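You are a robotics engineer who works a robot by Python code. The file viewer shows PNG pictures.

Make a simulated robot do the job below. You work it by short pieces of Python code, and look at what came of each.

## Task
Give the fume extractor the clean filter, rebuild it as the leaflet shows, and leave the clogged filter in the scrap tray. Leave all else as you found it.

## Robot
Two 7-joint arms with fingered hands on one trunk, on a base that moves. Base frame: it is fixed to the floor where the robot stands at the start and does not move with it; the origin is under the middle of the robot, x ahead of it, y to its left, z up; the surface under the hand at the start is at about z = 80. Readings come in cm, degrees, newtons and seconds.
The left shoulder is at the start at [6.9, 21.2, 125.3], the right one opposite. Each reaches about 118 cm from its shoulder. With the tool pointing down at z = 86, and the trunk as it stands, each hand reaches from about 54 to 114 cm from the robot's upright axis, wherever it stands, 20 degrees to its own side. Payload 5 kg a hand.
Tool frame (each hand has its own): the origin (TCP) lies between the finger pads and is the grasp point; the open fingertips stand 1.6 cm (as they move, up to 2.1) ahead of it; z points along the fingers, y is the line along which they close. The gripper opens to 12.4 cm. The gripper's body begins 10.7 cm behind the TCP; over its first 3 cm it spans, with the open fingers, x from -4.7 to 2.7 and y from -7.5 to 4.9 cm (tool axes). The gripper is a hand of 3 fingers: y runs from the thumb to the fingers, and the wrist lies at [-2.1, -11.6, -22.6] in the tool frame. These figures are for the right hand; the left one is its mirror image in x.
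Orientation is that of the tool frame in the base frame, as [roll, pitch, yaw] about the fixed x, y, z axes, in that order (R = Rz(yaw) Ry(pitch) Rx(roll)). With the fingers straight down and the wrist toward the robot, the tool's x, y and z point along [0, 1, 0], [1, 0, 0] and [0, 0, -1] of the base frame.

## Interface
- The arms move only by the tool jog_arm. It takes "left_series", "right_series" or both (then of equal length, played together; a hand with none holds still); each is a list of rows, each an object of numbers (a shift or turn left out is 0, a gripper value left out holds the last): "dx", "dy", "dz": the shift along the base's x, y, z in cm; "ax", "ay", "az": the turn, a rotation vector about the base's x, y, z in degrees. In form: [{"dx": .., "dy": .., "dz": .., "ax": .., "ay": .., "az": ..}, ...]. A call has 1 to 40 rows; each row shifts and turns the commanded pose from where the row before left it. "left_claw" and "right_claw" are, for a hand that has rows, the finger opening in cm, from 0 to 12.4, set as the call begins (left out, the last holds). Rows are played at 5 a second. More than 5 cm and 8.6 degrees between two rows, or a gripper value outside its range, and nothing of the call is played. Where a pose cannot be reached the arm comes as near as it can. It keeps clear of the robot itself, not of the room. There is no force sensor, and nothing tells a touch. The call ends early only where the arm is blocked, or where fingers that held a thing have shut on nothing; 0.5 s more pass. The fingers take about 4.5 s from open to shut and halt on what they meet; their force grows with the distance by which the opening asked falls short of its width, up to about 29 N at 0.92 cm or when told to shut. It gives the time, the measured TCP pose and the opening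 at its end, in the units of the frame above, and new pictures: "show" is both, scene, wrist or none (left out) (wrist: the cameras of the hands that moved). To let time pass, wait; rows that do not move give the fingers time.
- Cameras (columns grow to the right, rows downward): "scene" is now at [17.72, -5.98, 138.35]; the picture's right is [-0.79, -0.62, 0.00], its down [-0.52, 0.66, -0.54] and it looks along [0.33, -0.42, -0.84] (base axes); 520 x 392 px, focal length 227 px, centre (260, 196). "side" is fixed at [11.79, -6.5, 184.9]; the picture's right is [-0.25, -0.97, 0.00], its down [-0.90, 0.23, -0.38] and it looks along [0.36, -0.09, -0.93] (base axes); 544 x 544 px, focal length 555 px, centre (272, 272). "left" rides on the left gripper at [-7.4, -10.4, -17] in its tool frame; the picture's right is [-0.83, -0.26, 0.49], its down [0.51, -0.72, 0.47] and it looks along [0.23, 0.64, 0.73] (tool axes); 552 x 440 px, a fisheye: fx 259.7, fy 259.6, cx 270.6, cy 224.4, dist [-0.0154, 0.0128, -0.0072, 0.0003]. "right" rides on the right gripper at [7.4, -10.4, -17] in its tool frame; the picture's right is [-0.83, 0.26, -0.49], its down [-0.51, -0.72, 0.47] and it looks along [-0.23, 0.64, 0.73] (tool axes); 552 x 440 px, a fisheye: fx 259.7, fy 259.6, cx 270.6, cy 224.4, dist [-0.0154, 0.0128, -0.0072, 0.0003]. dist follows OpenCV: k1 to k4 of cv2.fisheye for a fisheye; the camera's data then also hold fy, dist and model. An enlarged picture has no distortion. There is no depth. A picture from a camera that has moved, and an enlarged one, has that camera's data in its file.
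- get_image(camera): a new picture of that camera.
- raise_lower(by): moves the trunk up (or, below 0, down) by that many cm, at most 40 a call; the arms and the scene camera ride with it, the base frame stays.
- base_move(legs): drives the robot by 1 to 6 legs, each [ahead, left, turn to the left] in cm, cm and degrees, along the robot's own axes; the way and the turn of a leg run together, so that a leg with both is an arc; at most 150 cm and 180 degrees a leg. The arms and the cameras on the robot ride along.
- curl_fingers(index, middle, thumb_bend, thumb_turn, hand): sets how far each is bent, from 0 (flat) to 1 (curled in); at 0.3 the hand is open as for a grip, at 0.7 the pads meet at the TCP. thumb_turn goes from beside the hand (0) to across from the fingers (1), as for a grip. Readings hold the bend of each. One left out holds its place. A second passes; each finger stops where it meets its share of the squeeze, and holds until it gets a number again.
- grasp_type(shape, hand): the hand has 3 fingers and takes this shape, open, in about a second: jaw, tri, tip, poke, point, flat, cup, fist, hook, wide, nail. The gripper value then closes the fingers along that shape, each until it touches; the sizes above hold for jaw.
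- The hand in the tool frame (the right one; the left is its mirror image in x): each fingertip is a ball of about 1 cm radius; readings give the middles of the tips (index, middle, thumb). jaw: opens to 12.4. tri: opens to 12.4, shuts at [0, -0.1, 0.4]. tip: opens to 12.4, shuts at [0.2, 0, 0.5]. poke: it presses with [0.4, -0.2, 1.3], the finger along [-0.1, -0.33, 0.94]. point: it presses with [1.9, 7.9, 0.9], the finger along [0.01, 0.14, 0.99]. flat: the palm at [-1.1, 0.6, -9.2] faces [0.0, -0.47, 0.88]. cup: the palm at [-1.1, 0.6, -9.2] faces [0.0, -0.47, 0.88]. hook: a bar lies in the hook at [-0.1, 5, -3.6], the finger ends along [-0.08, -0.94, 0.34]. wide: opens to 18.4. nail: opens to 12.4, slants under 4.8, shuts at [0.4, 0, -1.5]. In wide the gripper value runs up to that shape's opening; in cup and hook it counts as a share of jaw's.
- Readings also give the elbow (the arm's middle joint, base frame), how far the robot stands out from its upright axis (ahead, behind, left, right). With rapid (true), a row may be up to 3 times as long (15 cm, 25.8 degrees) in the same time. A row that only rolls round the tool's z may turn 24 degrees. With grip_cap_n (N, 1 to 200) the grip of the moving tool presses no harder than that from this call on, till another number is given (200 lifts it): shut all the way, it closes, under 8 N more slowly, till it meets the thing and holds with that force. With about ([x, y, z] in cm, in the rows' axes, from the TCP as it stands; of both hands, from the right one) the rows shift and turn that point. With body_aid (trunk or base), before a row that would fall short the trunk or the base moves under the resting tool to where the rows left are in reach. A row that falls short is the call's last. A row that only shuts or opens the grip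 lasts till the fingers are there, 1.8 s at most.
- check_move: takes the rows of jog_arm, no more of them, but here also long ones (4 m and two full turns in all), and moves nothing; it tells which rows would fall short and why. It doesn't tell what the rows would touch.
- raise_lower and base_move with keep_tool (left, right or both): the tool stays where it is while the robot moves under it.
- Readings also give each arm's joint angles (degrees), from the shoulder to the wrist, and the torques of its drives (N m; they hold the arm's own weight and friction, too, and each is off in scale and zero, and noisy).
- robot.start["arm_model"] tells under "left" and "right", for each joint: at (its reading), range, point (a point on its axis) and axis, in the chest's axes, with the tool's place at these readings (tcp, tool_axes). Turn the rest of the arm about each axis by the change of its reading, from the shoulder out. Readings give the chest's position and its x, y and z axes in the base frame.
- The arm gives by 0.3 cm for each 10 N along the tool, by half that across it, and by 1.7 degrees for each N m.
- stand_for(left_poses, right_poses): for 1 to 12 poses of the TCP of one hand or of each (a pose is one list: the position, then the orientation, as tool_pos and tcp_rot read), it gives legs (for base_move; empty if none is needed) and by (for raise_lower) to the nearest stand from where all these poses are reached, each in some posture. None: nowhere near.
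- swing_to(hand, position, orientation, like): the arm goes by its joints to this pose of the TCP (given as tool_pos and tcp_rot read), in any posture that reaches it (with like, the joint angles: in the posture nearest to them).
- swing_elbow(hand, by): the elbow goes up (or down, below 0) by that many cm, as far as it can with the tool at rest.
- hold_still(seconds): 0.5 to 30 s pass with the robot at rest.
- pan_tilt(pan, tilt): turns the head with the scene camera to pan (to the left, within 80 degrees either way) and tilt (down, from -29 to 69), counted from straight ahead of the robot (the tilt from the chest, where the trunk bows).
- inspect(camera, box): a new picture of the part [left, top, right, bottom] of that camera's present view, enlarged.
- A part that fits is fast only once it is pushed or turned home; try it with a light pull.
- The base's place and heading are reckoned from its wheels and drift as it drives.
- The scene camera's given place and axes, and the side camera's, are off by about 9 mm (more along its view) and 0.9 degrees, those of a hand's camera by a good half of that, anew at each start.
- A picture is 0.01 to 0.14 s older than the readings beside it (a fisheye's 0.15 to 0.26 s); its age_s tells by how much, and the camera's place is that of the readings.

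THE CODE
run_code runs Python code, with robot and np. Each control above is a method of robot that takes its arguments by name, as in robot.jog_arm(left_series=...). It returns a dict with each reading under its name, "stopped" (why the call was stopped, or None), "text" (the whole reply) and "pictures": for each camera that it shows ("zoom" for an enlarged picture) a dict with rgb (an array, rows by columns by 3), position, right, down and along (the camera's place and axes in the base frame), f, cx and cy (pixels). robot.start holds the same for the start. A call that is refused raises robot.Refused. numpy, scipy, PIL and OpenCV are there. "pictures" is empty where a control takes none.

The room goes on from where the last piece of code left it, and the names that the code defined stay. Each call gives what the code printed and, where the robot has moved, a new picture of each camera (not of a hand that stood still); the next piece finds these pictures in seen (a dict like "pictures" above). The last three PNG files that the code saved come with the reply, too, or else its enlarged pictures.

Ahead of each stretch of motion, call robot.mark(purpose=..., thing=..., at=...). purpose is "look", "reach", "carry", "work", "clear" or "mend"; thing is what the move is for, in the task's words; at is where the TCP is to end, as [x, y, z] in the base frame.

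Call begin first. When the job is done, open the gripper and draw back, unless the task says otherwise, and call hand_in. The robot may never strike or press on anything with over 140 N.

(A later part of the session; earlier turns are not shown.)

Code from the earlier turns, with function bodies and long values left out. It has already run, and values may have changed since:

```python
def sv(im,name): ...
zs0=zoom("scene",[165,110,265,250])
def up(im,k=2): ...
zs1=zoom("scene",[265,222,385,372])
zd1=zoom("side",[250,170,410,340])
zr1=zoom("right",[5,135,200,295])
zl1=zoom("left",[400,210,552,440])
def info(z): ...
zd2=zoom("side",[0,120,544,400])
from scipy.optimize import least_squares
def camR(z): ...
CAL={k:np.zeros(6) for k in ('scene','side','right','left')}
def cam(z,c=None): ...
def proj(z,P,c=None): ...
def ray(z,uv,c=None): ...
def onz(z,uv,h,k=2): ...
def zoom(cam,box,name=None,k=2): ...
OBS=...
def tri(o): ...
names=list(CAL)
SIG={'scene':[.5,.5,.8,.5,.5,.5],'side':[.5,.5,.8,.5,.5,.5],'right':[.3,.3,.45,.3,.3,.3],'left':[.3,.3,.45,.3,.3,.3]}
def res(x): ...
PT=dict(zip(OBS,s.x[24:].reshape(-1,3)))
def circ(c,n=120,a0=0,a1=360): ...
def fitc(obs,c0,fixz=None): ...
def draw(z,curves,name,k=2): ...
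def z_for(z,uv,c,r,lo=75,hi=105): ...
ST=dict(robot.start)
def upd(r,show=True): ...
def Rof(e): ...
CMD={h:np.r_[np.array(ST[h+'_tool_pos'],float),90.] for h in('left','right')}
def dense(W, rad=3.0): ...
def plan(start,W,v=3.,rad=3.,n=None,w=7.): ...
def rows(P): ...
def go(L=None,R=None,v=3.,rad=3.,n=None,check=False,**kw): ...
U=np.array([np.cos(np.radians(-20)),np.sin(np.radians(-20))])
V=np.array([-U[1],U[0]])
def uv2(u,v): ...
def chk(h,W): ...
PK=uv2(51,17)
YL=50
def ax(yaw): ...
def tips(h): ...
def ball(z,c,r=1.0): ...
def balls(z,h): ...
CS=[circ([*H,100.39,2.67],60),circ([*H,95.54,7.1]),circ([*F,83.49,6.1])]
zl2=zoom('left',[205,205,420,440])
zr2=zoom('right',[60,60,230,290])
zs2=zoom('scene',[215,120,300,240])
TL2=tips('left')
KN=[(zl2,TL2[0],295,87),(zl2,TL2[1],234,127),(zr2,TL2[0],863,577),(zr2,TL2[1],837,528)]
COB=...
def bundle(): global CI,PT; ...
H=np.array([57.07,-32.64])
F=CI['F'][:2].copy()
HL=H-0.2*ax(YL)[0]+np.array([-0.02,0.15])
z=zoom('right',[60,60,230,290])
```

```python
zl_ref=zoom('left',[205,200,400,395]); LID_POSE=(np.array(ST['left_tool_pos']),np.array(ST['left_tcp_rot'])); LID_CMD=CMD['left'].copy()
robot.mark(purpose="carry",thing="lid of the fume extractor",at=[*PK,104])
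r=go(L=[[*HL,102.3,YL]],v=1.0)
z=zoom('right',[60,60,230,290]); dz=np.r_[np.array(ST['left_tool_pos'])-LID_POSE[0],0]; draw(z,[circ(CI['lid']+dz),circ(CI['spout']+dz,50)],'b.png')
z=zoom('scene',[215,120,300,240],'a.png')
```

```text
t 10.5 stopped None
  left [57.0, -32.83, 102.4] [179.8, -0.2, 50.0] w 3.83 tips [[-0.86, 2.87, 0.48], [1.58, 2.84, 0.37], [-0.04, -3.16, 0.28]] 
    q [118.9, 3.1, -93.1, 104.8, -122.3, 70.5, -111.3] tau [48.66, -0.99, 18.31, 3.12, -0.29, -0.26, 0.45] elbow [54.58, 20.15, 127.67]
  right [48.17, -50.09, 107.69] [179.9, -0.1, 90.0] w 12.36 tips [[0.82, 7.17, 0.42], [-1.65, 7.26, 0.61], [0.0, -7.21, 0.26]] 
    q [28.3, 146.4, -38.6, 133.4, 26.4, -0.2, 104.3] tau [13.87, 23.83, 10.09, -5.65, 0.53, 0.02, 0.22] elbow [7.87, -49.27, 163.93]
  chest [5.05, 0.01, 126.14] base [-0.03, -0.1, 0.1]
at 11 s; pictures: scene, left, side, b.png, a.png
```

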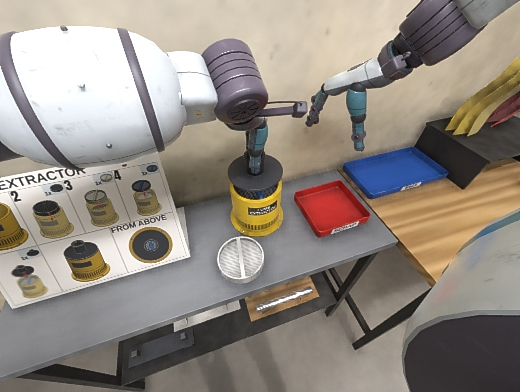

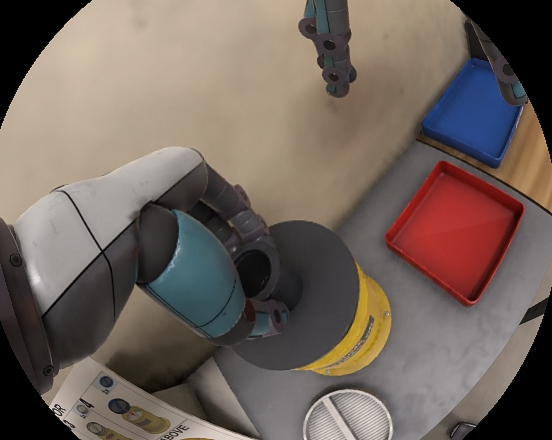

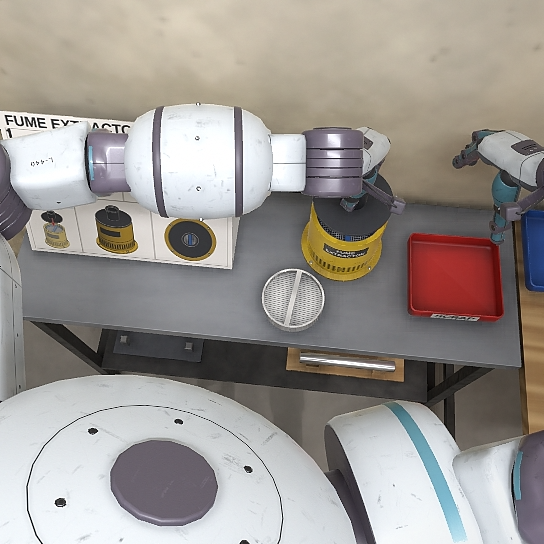

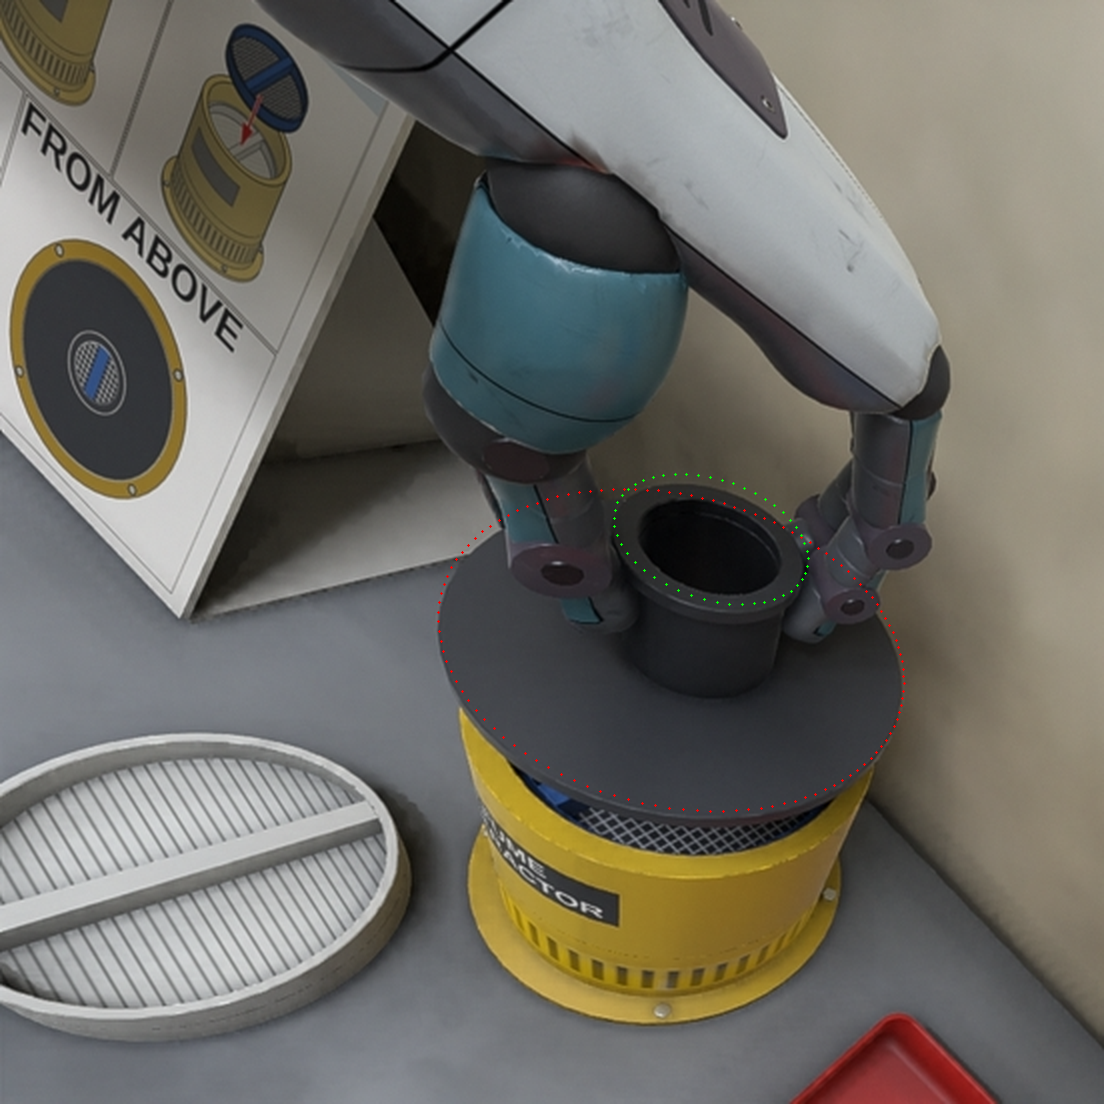

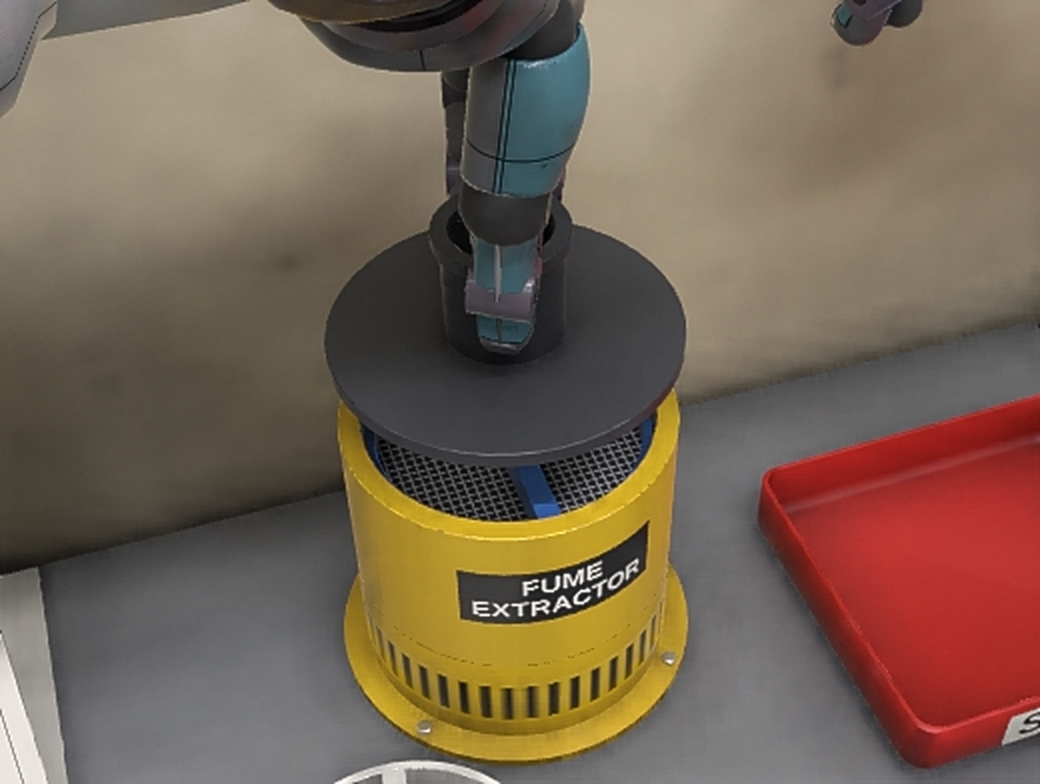

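```python
r=go(L=[[*(HL+[-0.8,3]),103.5,YL],[*PK,104,YL]],v=3,rad=2)
zd5=zoom('side',[305,170,395,260],'a.png')
zr5=zoom('right',[78,140,195,250],'b.png')
zs5=zoom('scene',[222,155,290,215],'c.png')
```

```text
t 13.8 stopped None
  left [53.7, -1.64, 104.01] [179.9, 0.1, 50.0] w 3.83 tips [[-0.86, 2.87, 0.48], [1.58, 2.84, 0.37], [-0.04, -3.16, 0.28]] 
    q [120.9, 43.7, -93.6, 135.3, -118.7, 65.7, -121.0] tau [40.76, -2.14, 15.63, 1.88, -0.17, -0.55, 0.45] elbow [43.75, 51.63, 128.52]
  right [48.19, -50.06, 107.69] [179.9, -0.1, 90.0] w 12.36 tips [[0.82, 7.17, 0.42], [-1.65, 7.26, 0.61], [0.0, -7.21, 0.26]] 
    q [28.2, 146.2, -38.6, 133.4, 26.4, -0.3, 104.3] tau [13.15, 24.33, 10.85, -5.62, 0.58, -0.02, 0.24] elbow [8.04, -49.51, 163.87]
  chest [5.1, 0.01, 126.28] base [-0.03, -0.1, 0.1]
at 14 s; pictures: scene, left, side, a.png, b.png, c.png
```

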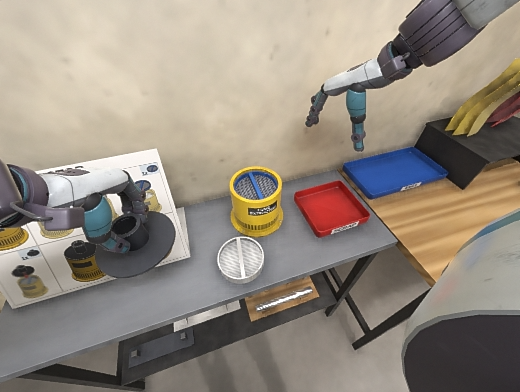

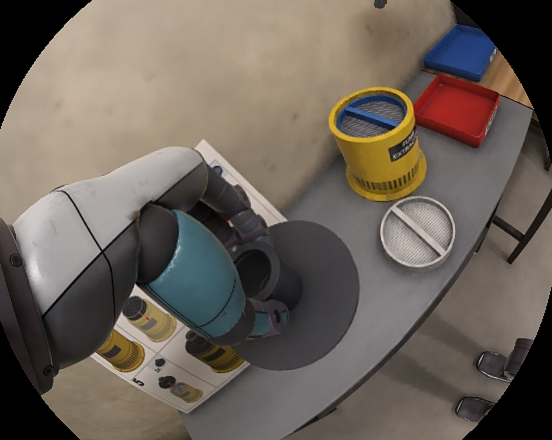

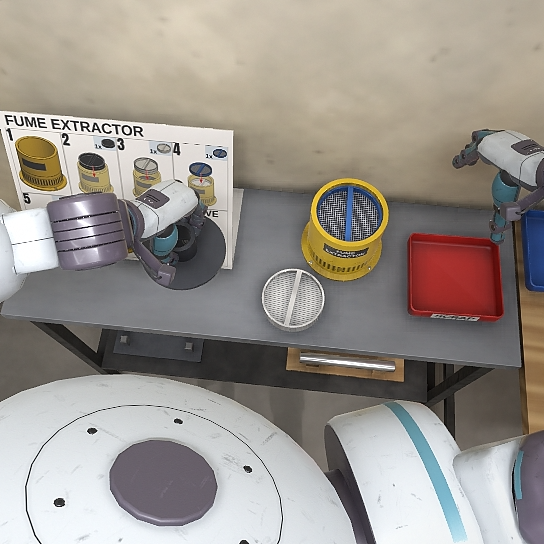

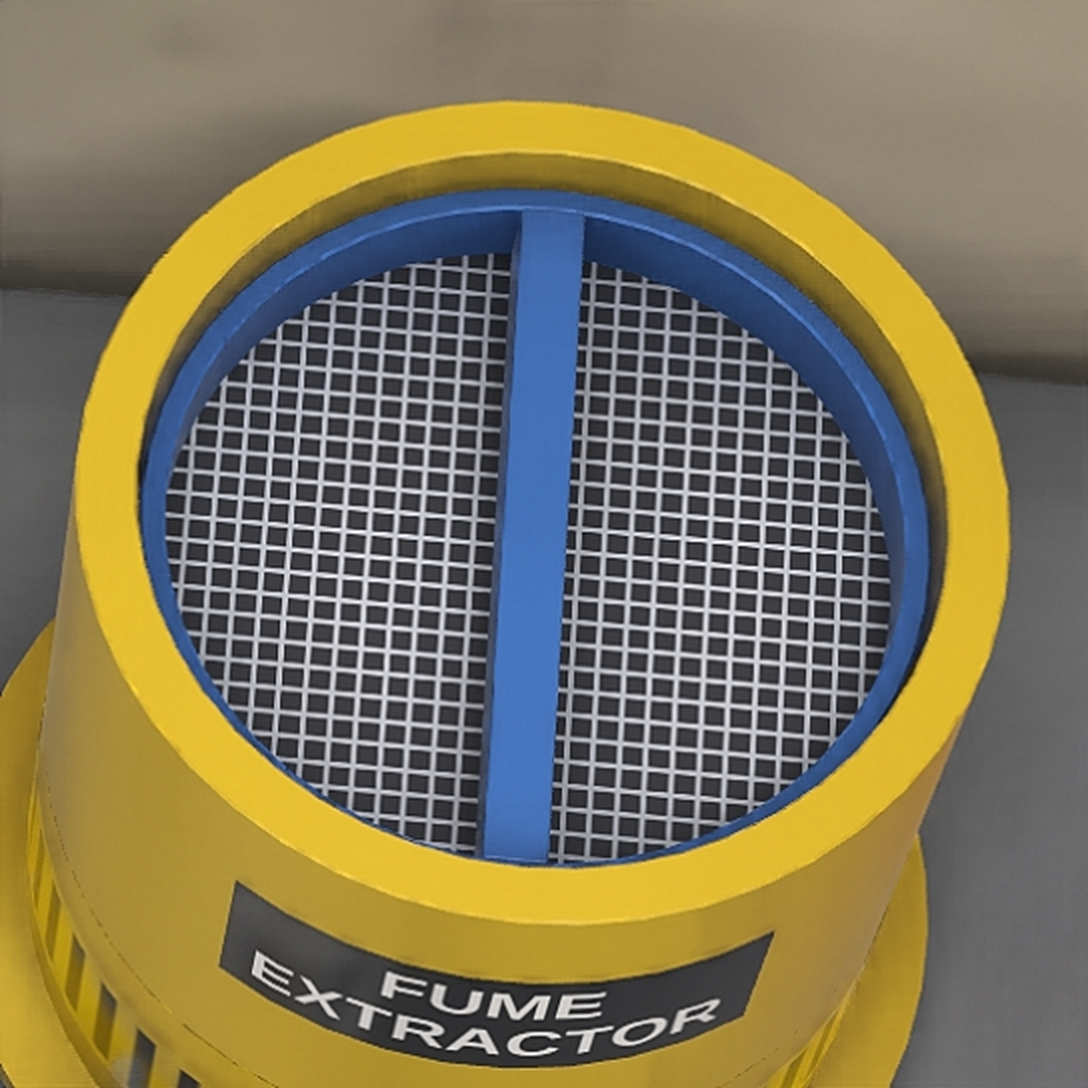

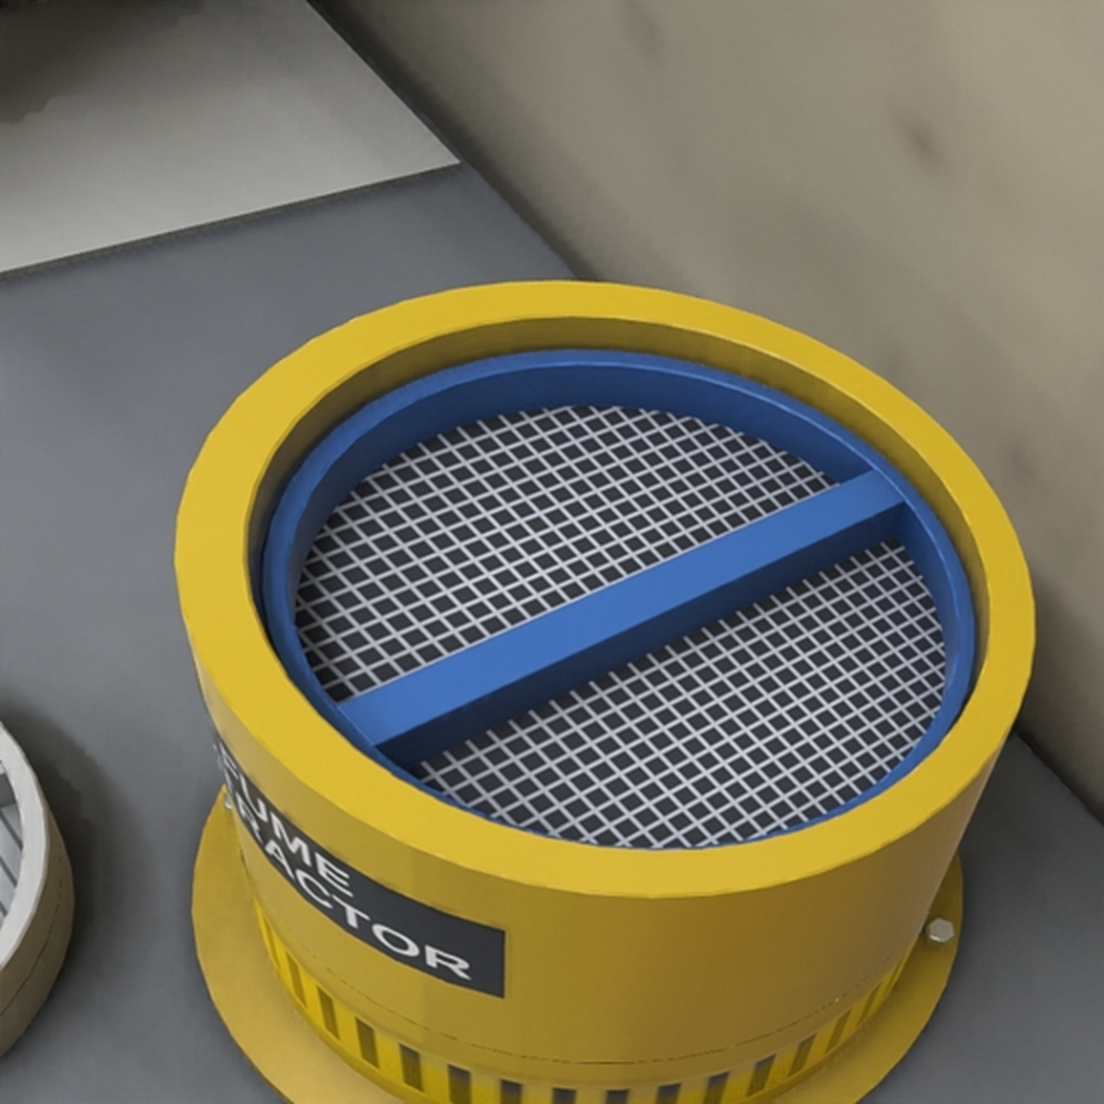

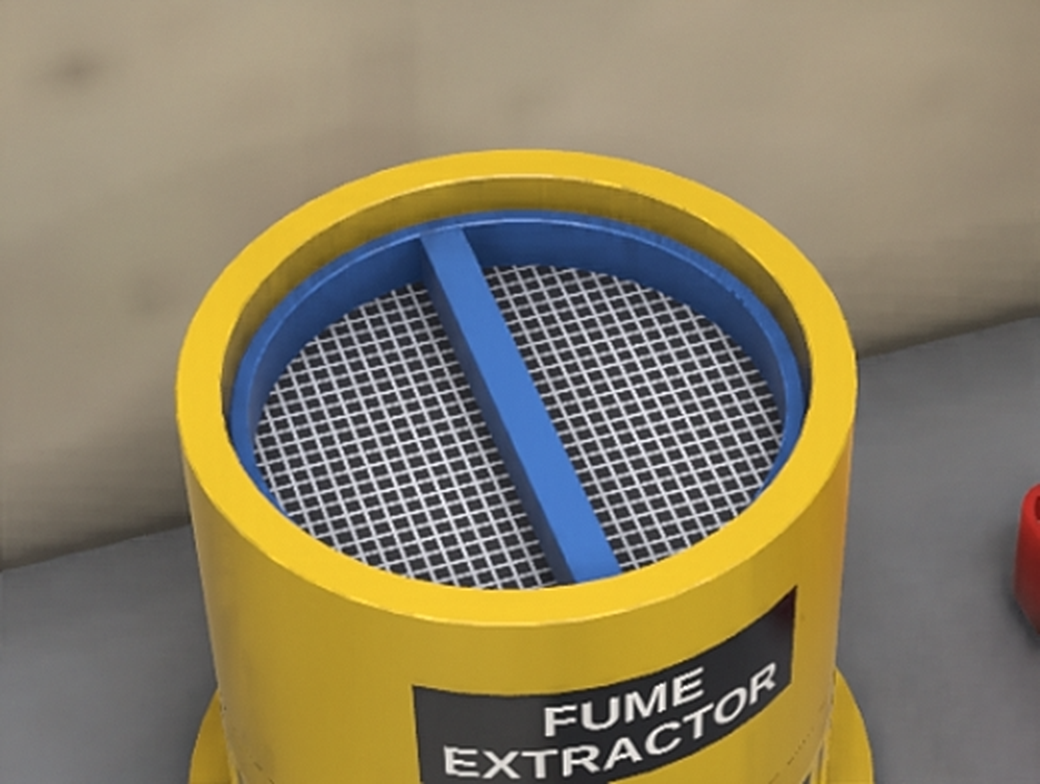

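```python
zl5=zoom('left',[320,80,465,275],'a.png')
print('rim outer',fitc([(zd5,[(75,490),(520,100),(1010,525),(570,924)]),(zr5,[(174,550),(555,280),(1036,630),(660,896)]),(zs5,[(175,395),(525,149),(858,385),(515,626)])],[57,-32.6,94.6,7]))
print('rim inner',fitc([(zd5,[(138,490),(525,152),(947,525),(560,867)]),(zr5,[(247,560),(565,316),(988,630),(670,850)]),(zs5,[(221,385),(525,174),(812,380),(510,590)])],[57,-32.6,94.6,6]))
print('mesh inner',fitc([(zd5,[(163,520),(520,209),(905,560),(516,860)]),(zr5,[(286,590),(580,363),(963,630),(355,724)]),(zs5,[(248,425),(525,222),(786,410)])],[57,-32.6,93.6,6]))
print('mesh floor',fitc([(zd5,[(500,253),(890,590),(300,310),(750,335)]),(zr5,[(296,620),(580,404),(945,650)]),(zs5,[(525,265),(330,325),(700,315)])],[57,-32.6,92.6,6]))
q=[tri([(zd5,523,210),(zr5,873,470),(zs5,420,236)]),tri([(zd5,584,213),(zr5,905,499),(zs5,461,228)]),tri([(zd5,485,857),(zr5,335,704)]),tri([(zd5,548,861),(zr5,375,746)])]
print(np.round(q,2),np.mean(q,0)); d=(q[0]+q[1]-q[2]-q[3]); print('bar dir',np.degrees(np.arctan2(d[1],d[0])))
z=zoom('left',[205,200,400,395]); sv(np.hstack([zl_ref['rgb'],z['rgb']]),'b.png')
```

```text
rim outer (array([ 57.1 , -32.65,  94.35,   7.19]), np.float64(0.018))
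rim inner (array([ 57.08, -32.65,  94.38,   6.23]), np.float64(0.034))
mesh inner (array([ 57.16, -32.66,  93.37,   5.77]), np.float64(0.03))
mesh floor (array([ 57.12, -32.65,  92.1 ,   5.73]), np.float64(0.017))
[[ 62.58 -34.13  93.49]
 [ 62.3  -35.05  93.46]
 [ 51.87 -30.25  93.47]
 [ 51.59 -31.17  93.4 ]] [ 57.0846706  -32.64771976  93.45438078]
bar dir -19.891443147802207
at 14 s; pictures: a.png, b.png
```

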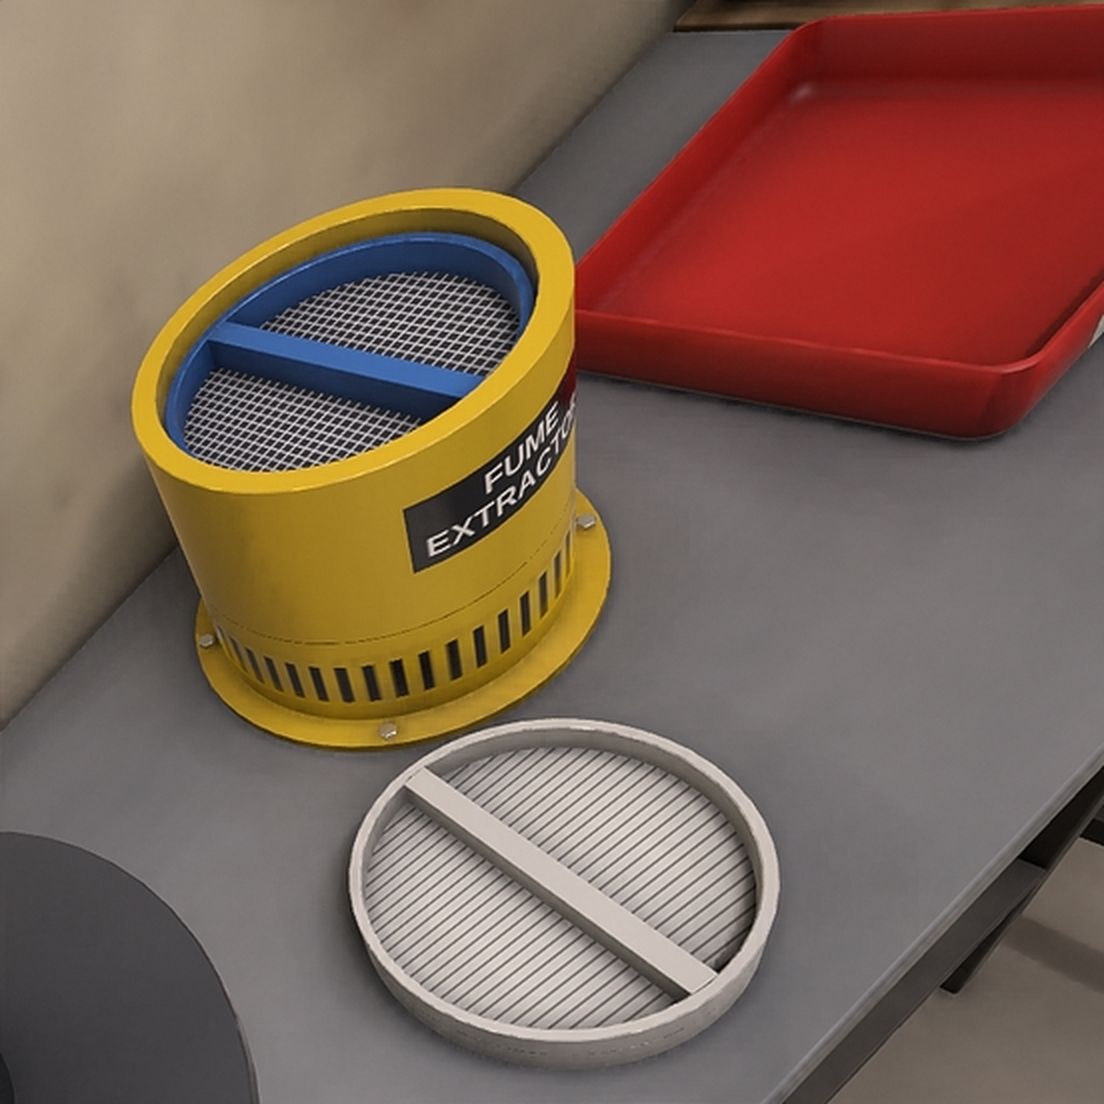

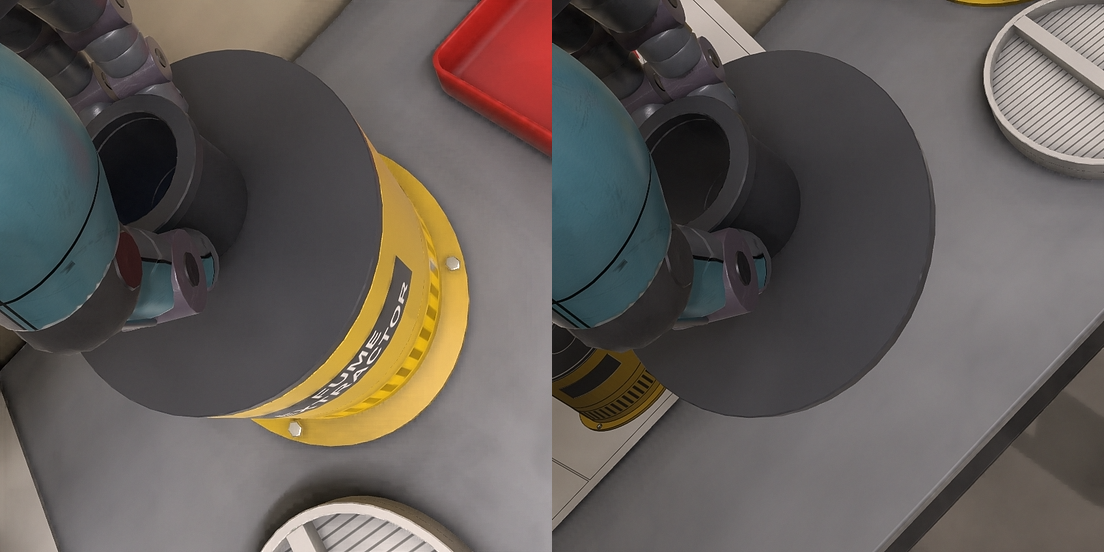

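```python
H=np.array([57.09,-32.65])
robot.mark(purpose="reach",thing="blue mesh",at=[*H,93.6])
r=go(R=[[*(H+[-0.3,-0.8]),103,157],[*H,97.5,160]],v=3,rad=4,right_claw=3.4)
r=upd(robot.hold_still(seconds=0.5))
CH=[circ([*H,94.36,7.19]),circ([*H,94.37,6.24]),circ(CI['F'])]
zr6=zoom('right',[130,190,380,440]); draw(zr6,CH+[balls(zr6,'right')],'a.png')
zl6=zoom('left',[310,30,440,205]); draw(zl6,CH+[balls(zl6,'right')],'b.png')
zs6=zoom('scene',[215,135,300,215]); draw(zs6,CH+[balls(zs6,'right')],'c.png')
TR6=tips('right')
```

```text
t 17.3 stopped None
  left [53.69, -1.69, 104.01] [-180.0, 0.1, 50.0] w 3.89 tips [[-0.87, 2.81, 0.54], [1.61, 2.74, 0.44], [-0.04, -3.16, 0.28]] 
    q [120.9, 43.6, -93.6, 135.3, -118.6, 65.8, -120.9] tau [40.8, -0.76, 14.97, 2.25, -0.26, -0.43, 0.55] elbow [43.75, 51.63, 128.52]
  right [56.96, -32.52, 97.47] [180.0, 0.0, 159.8] w 3.31 tips [[0.83, 2.68, 0.45], [-1.46, 2.58, 0.45], [0.01, -2.81, 0.38]] 
    q [-4.6, 135.9, -3.6, 118.1, 5.0, 26.2, 77.8] tau [28.13, 18.59, 14.5, -3.88, 0.92, 0.54, 0.16] elbow [27.26, -54.89, 153.17]
  chest [5.11, 0.0, 126.29] base [-0.03, -0.1, 0.1]
t 17.8 stopped None
  left [53.69, -1.69, 104.0] [-180.0, 0.1, 50.0] w 3.89 tips [[-0.87, 2.81, 0.54], [1.61, 2.74, 0.44], [-0.04, -3.16, 0.28]] 
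    q [120.9, 43.6, -93.6, 135.3, -118.6, 65.8, -120.9] tau [40.2, -3.26, 15.2, 2.27, -0.29, -0.62, 0.39] elbow [43.75, 51.63, 128.52]
  right [56.99, -32.53, 97.43] [180.0, 0.0, 159.7] w 3.31 tips [[0.83, 2.68, 0.45], [-1.46, 2.58, 0.45], [0.01, -2.81, 0.38]] 
    q [-4.7, 135.9, -3.6, 118.1, 5.0, 26.2, 77.8] tau [29.4, 18.81, 14.07, -3.61, 0.86, 0.58, 0.23] elbow [27.2, -54.88, 153.08]
  chest [5.11, -0.01, 126.28] base [-0.03, -0.1, 0.1]
at 18 s; pictures: scene, right, side, a.png, b.png, c.png
```

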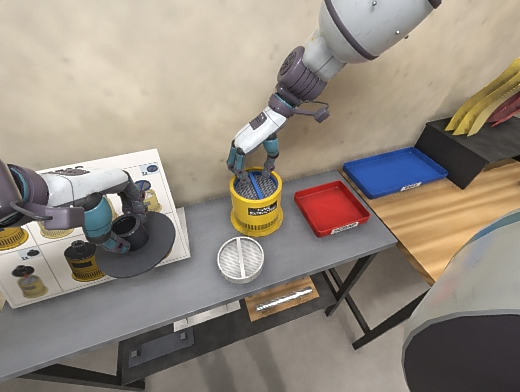

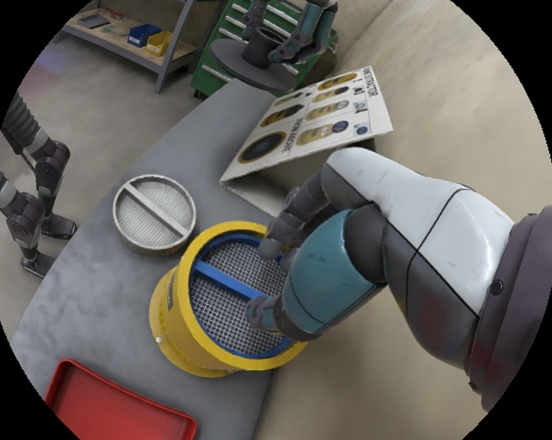

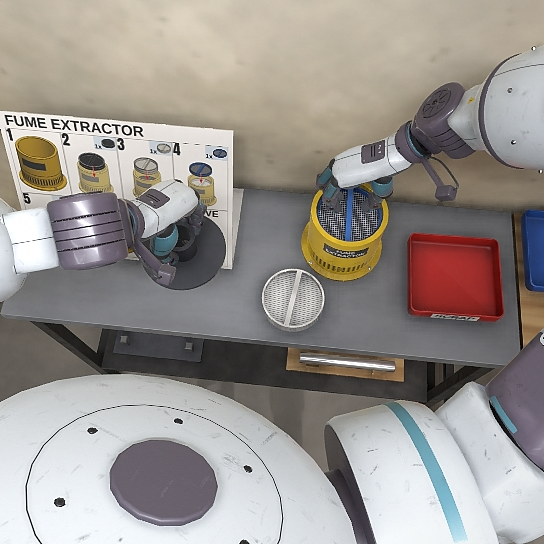

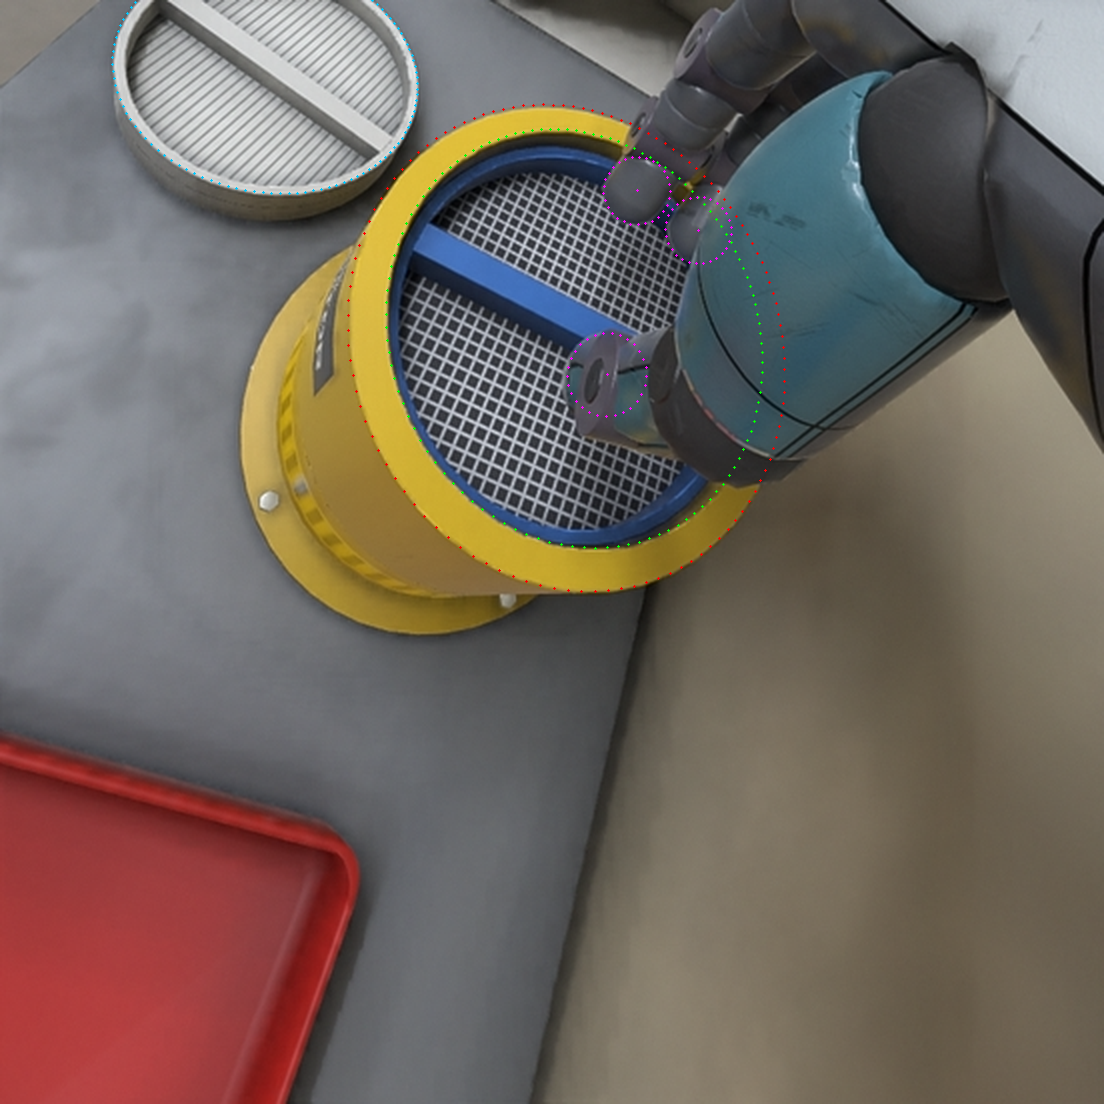

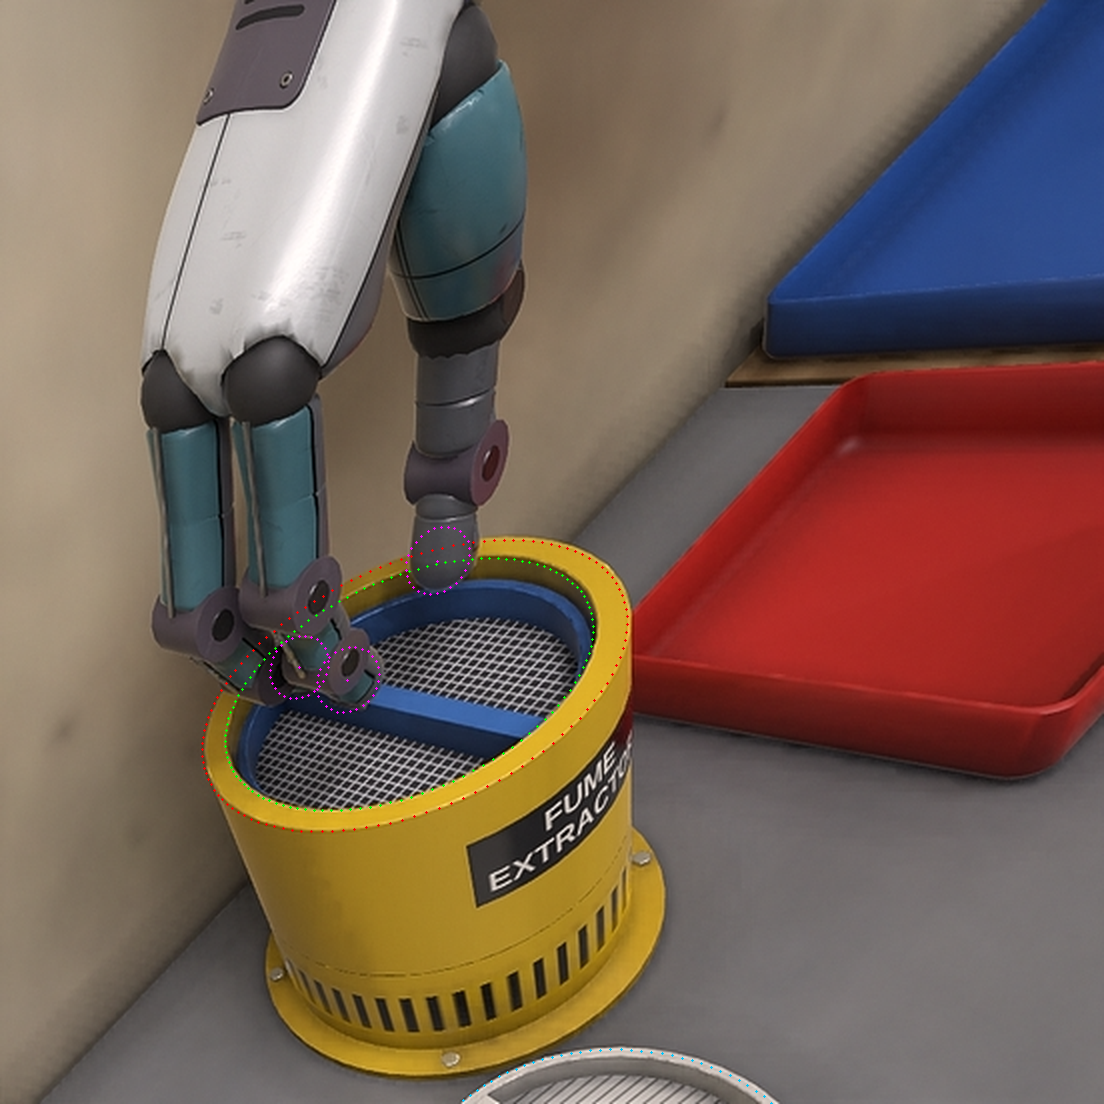

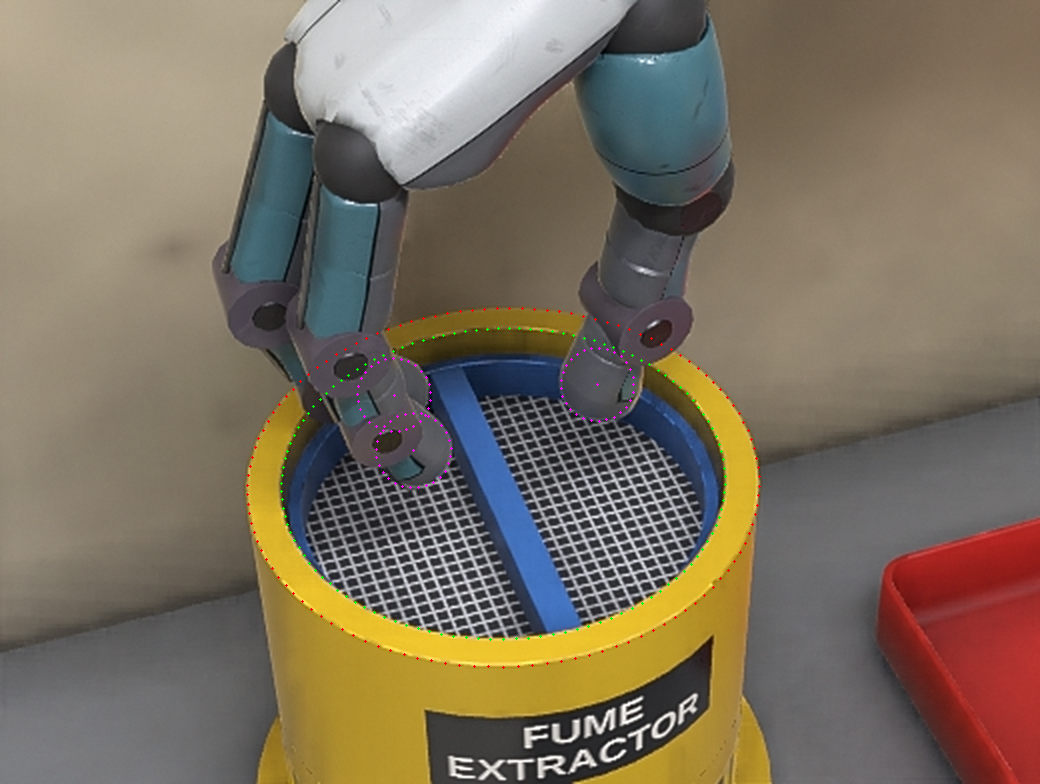

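```python
def totool(P,h='right'): return Rof(ST[h+'_tcp_rot']).inv().apply(np.array(P)-np.array(ST[h+'_tool_pos']))
for n,o in dict(iPIP=[(zl6,318,598),(zs6,350,366),(zr6,695,42)],iDIP=[(zl6,350,663),(zs6,386,441)],mPIP=[(zl6,222,624),(zs6,268,317)],tIP=[(zl6,492,461),(zs6,656,333),(zr6,593,380)],iMCP=[(zl6,270,380),(zs6,358,163)],mMCP=[(zl6,178,392),(zs6,303,88)]).items(): print(n,totool(tri(o)).round(2))
print(ST['right_bend'])
```

```text
iPIP [ 2.32  4.39 -4.24]
iDIP [ 2.26  3.7  -1.41]
mPIP [-0.1   5.94 -4.3 ]
tIP [ 1.31 -4.1  -2.15]
iMCP [ 1.93  3.74 -9.96]
mMCP [ -1.05   4.25 -10.12]
[0.59, 0.59, 0.6, 1.0]
at 18 s; pictures: none, as the robot has not moved
```

```python
HR=H+np.array([0.1,-0.02])
r=go(R=[[*HR,93.62,160]],v=1.5,right_claw=2.4)
r=upd(robot.jog_arm(right_series=[{}],right_claw=0.0,grip_cap_n=15))
zr7=zoom('right',[150,190,350,390]); draw(zr7,CH+[balls(zr7,'right')],'a.png')
zs7=zoom('scene',[215,135,300,215]); draw(zs7,CH+[balls(zs7,'right')],'c.png')
```

```text
t 19.0 stopped None
  left [53.76, -1.63, 104.02] [-180.0, 0.1, 50.0] w 3.89 tips [[-0.87, 2.81, 0.54], [1.61, 2.74, 0.44], [-0.04, -3.16, 0.28]] 
    q [120.9, 43.6, -93.6, 135.3, -118.6, 65.8, -120.9] tau [40.46, -1.78, 15.63, 1.81, -0.02, -0.44, 0.44] elbow [43.75, 51.63, 128.52]
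  right [57.05, -32.56, 93.57] [-179.9, 0.0, 159.7] w 2.38 tips [[0.79, 1.95, 0.5], [-1.5, 2.09, 0.51], [0.12, -1.82, 0.19]] 
    q [-9.9, 134.0, -1.5, 117.2, 4.6, 23.4, 75.8] tau [30.47, 17.96, 14.47, -2.66, 0.86, 0.56, 0.17] elbow [29.49, -55.42, 150.23]
  chest [5.09, -0.01, 126.29] base [-0.03, -0.1, 0.1]
t 20.4 stopped None
  left [53.77, -1.63, 104.01] [-180.0, 0.1, 50.0] w 3.91 tips [[-0.87, 2.81, 0.54], [1.61, 2.74, 0.44], [-0.04, -3.16, 0.28]] 
    q [120.9, 43.6, -93.6, 135.3, -118.6, 65.8, -120.9] tau [40.86, -2.6, 14.65, 1.67, -0.21, -0.55, 0.57] elbow [43.75, 51.63, 128.52]
  right [57.05, -32.55, 93.6] [180.0, 0.0, 159.7] w 0.56 tips [[0.85, 1.07, 0.51], [-1.62, 1.16, 0.4], [0.0, -1.34, 0.29]] 
    q [-9.8, 134.0, -1.5, 117.2, 4.6, 23.4, 75.8] tau [29.43, 18.9, 14.38, -2.91, 0.77, 0.52, 0.18] elbow [28.76, -55.77, 150.32]
  chest [5.1, -0.01, 126.28] base [-0.03, -0.1, 0.1]
at 20 s; pictures: scene, right, side, a.png, c.png
```

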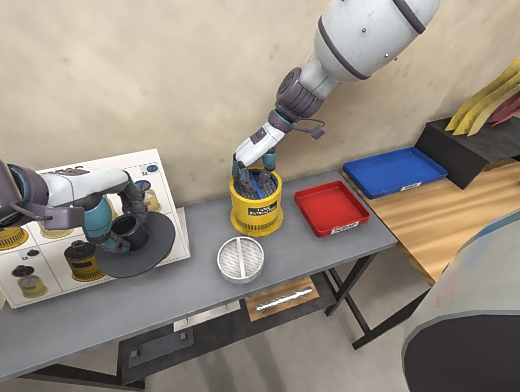

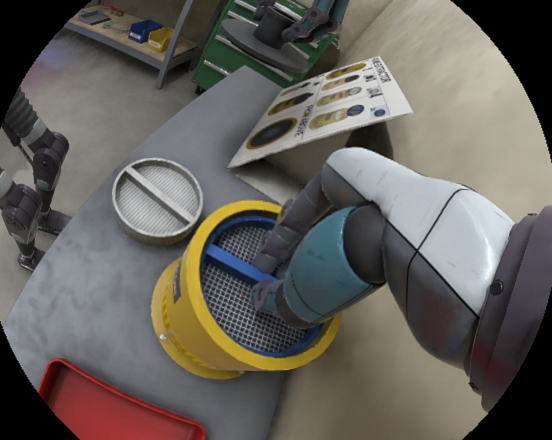

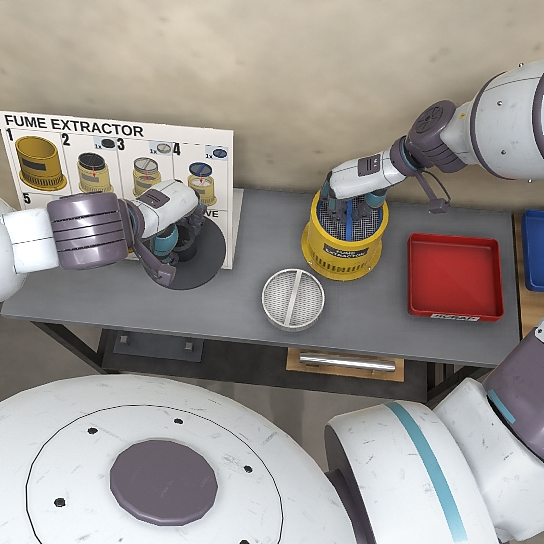

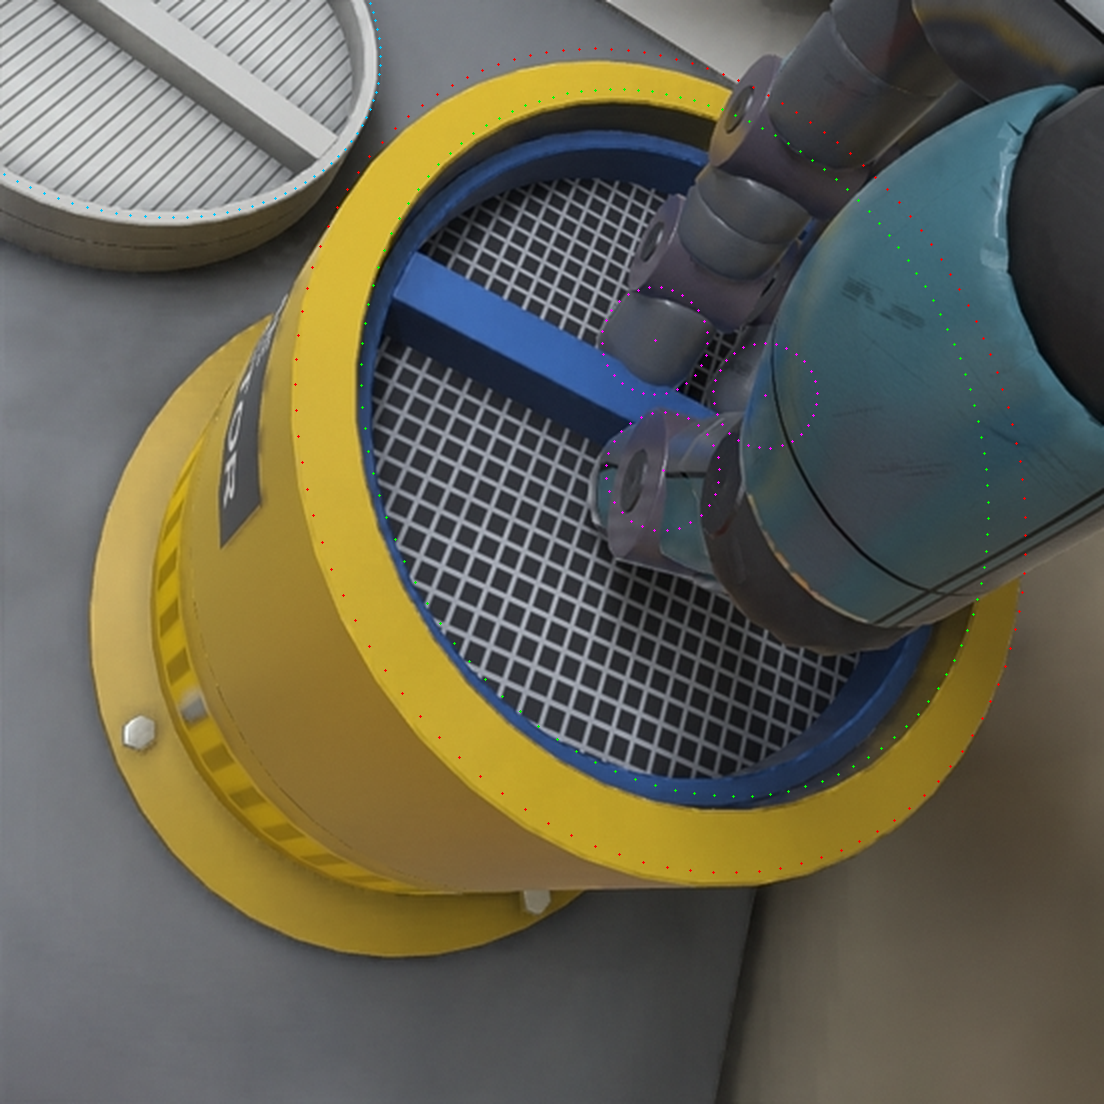

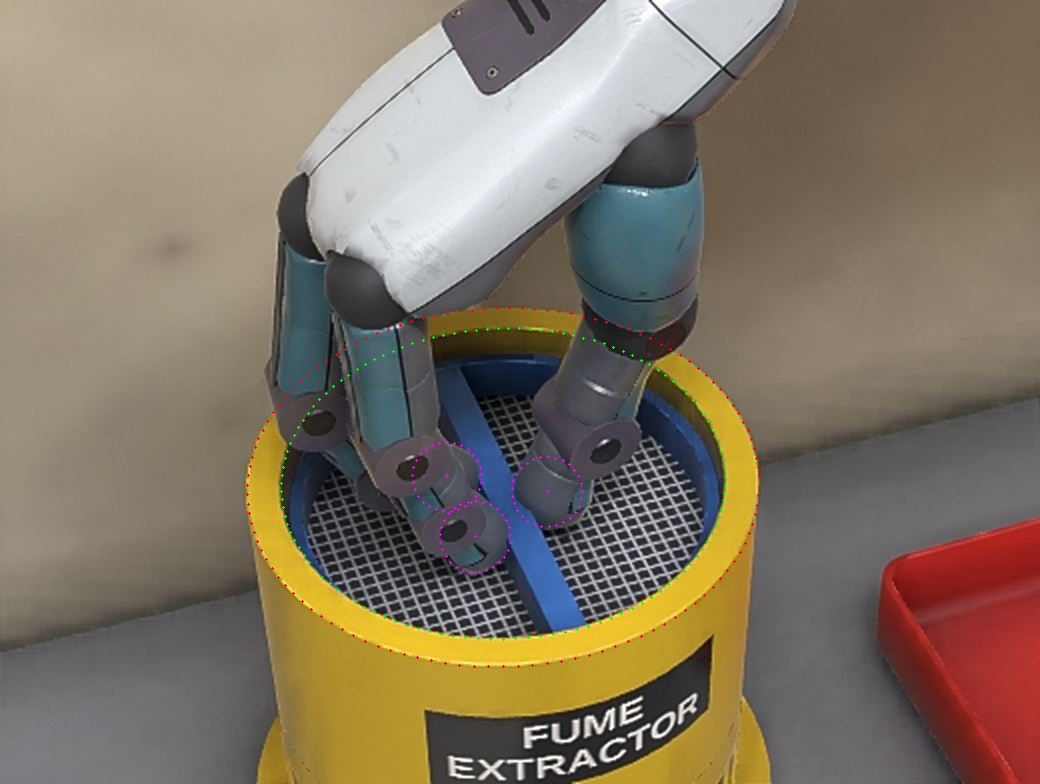

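```python
MESH_CMD=CMD['right'].copy(); MESH_POSE=(np.array(ST['right_tool_pos']),np.array(ST['right_tcp_rot']))
for n,uv in dict(FL=(2,628),FR=(1040,733)).items(): p=onz(zd2,uv,80)[:2]; print('table',n,p@U,p@V)
for o in ([(zs0,712,205),(zs1,815,288),(zr1,1082,769),(zd2,820,469)],[(zs0,872,388),(zs1,948,607),(zr1,803,1025),(zd2,820,626)]): p=tri(o); print('tray',p[:2]@U,p[:2]@V,p[2])
tc=np.array([onz(zd2,uv,83.2)[:2] for uv in [(816,628),(1006,638),(999,475),(817,466)]]); T=tc.mean(0); print(T,tc@U,tc@V)
print('F',F@U,F@V,'H',H@U,H@V)
M=uv2(49.9,-16.3)
robot.mark(purpose="carry",thing="blue mesh",at=[*M,82.2])
r=go(R=[[*HR,99.2,160]],v=1.2)
zr8=zoom('right',[150,190,350,390]); sv(np.hstack([zr7['rgb'],zr8['rgb']]),'a.png')
zl8=zoom('left',[310,30,440,205],'b.png')
zs8=zoom('scene',[215,135,300,215],'c.png')
```

```text
table FL 42.43889750507733 55.5063761125097
table FR 42.45343364357556 -46.851231876556035
tray 66.94528413238942 -25.15146472649712 83.45669444861959
tray 50.61951296877556 -25.34741233563553 83.26013951771517
[ 43.85997926 -51.89638586] [49.7332615  50.61654388 68.20440733 67.30382003] [-24.60687377 -42.84346477 -43.08570772 -24.52657154]
F 50.89832106421656 -2.1978974221909744 H 64.8140094002506 -11.15503408619748
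t 22.1 stopped None
  left [53.77, -1.61, 104.0] [-180.0, 0.1, 50.0] w 3.92 tips [[-0.87, 2.81, 0.54], [1.56, 2.81, 0.47], [0.11, -3.11, 0.27]] 
    q [121.1, 43.6, -93.5, 135.3, -118.5, 65.8, -121.0] tau [41.48, -3.05, 15.41, 2.65, -0.26, -0.44, 0.54] elbow [43.82, 51.43, 128.25]
  right [57.13, -32.55, 99.11] [180.0, 0.0, 159.7] w 0.57 tips [[0.75, 1.13, 0.53], [-1.58, 1.19, 0.49], [0.0, -1.34, 0.29]] 
    q [-2.6, 136.5, -3.9, 118.2, 4.3, 27.5, 79.6] tau [28.09, 19.74, 14.52, -4.26, 0.94, 0.62, 0.27] elbow [26.67, -54.39, 153.74]
  chest [5.17, 0.02, 126.2] base [-0.03, -0.1, 0.1]
at 22 s; pictures: scene, right, side, a.png, b.png, c.png
```

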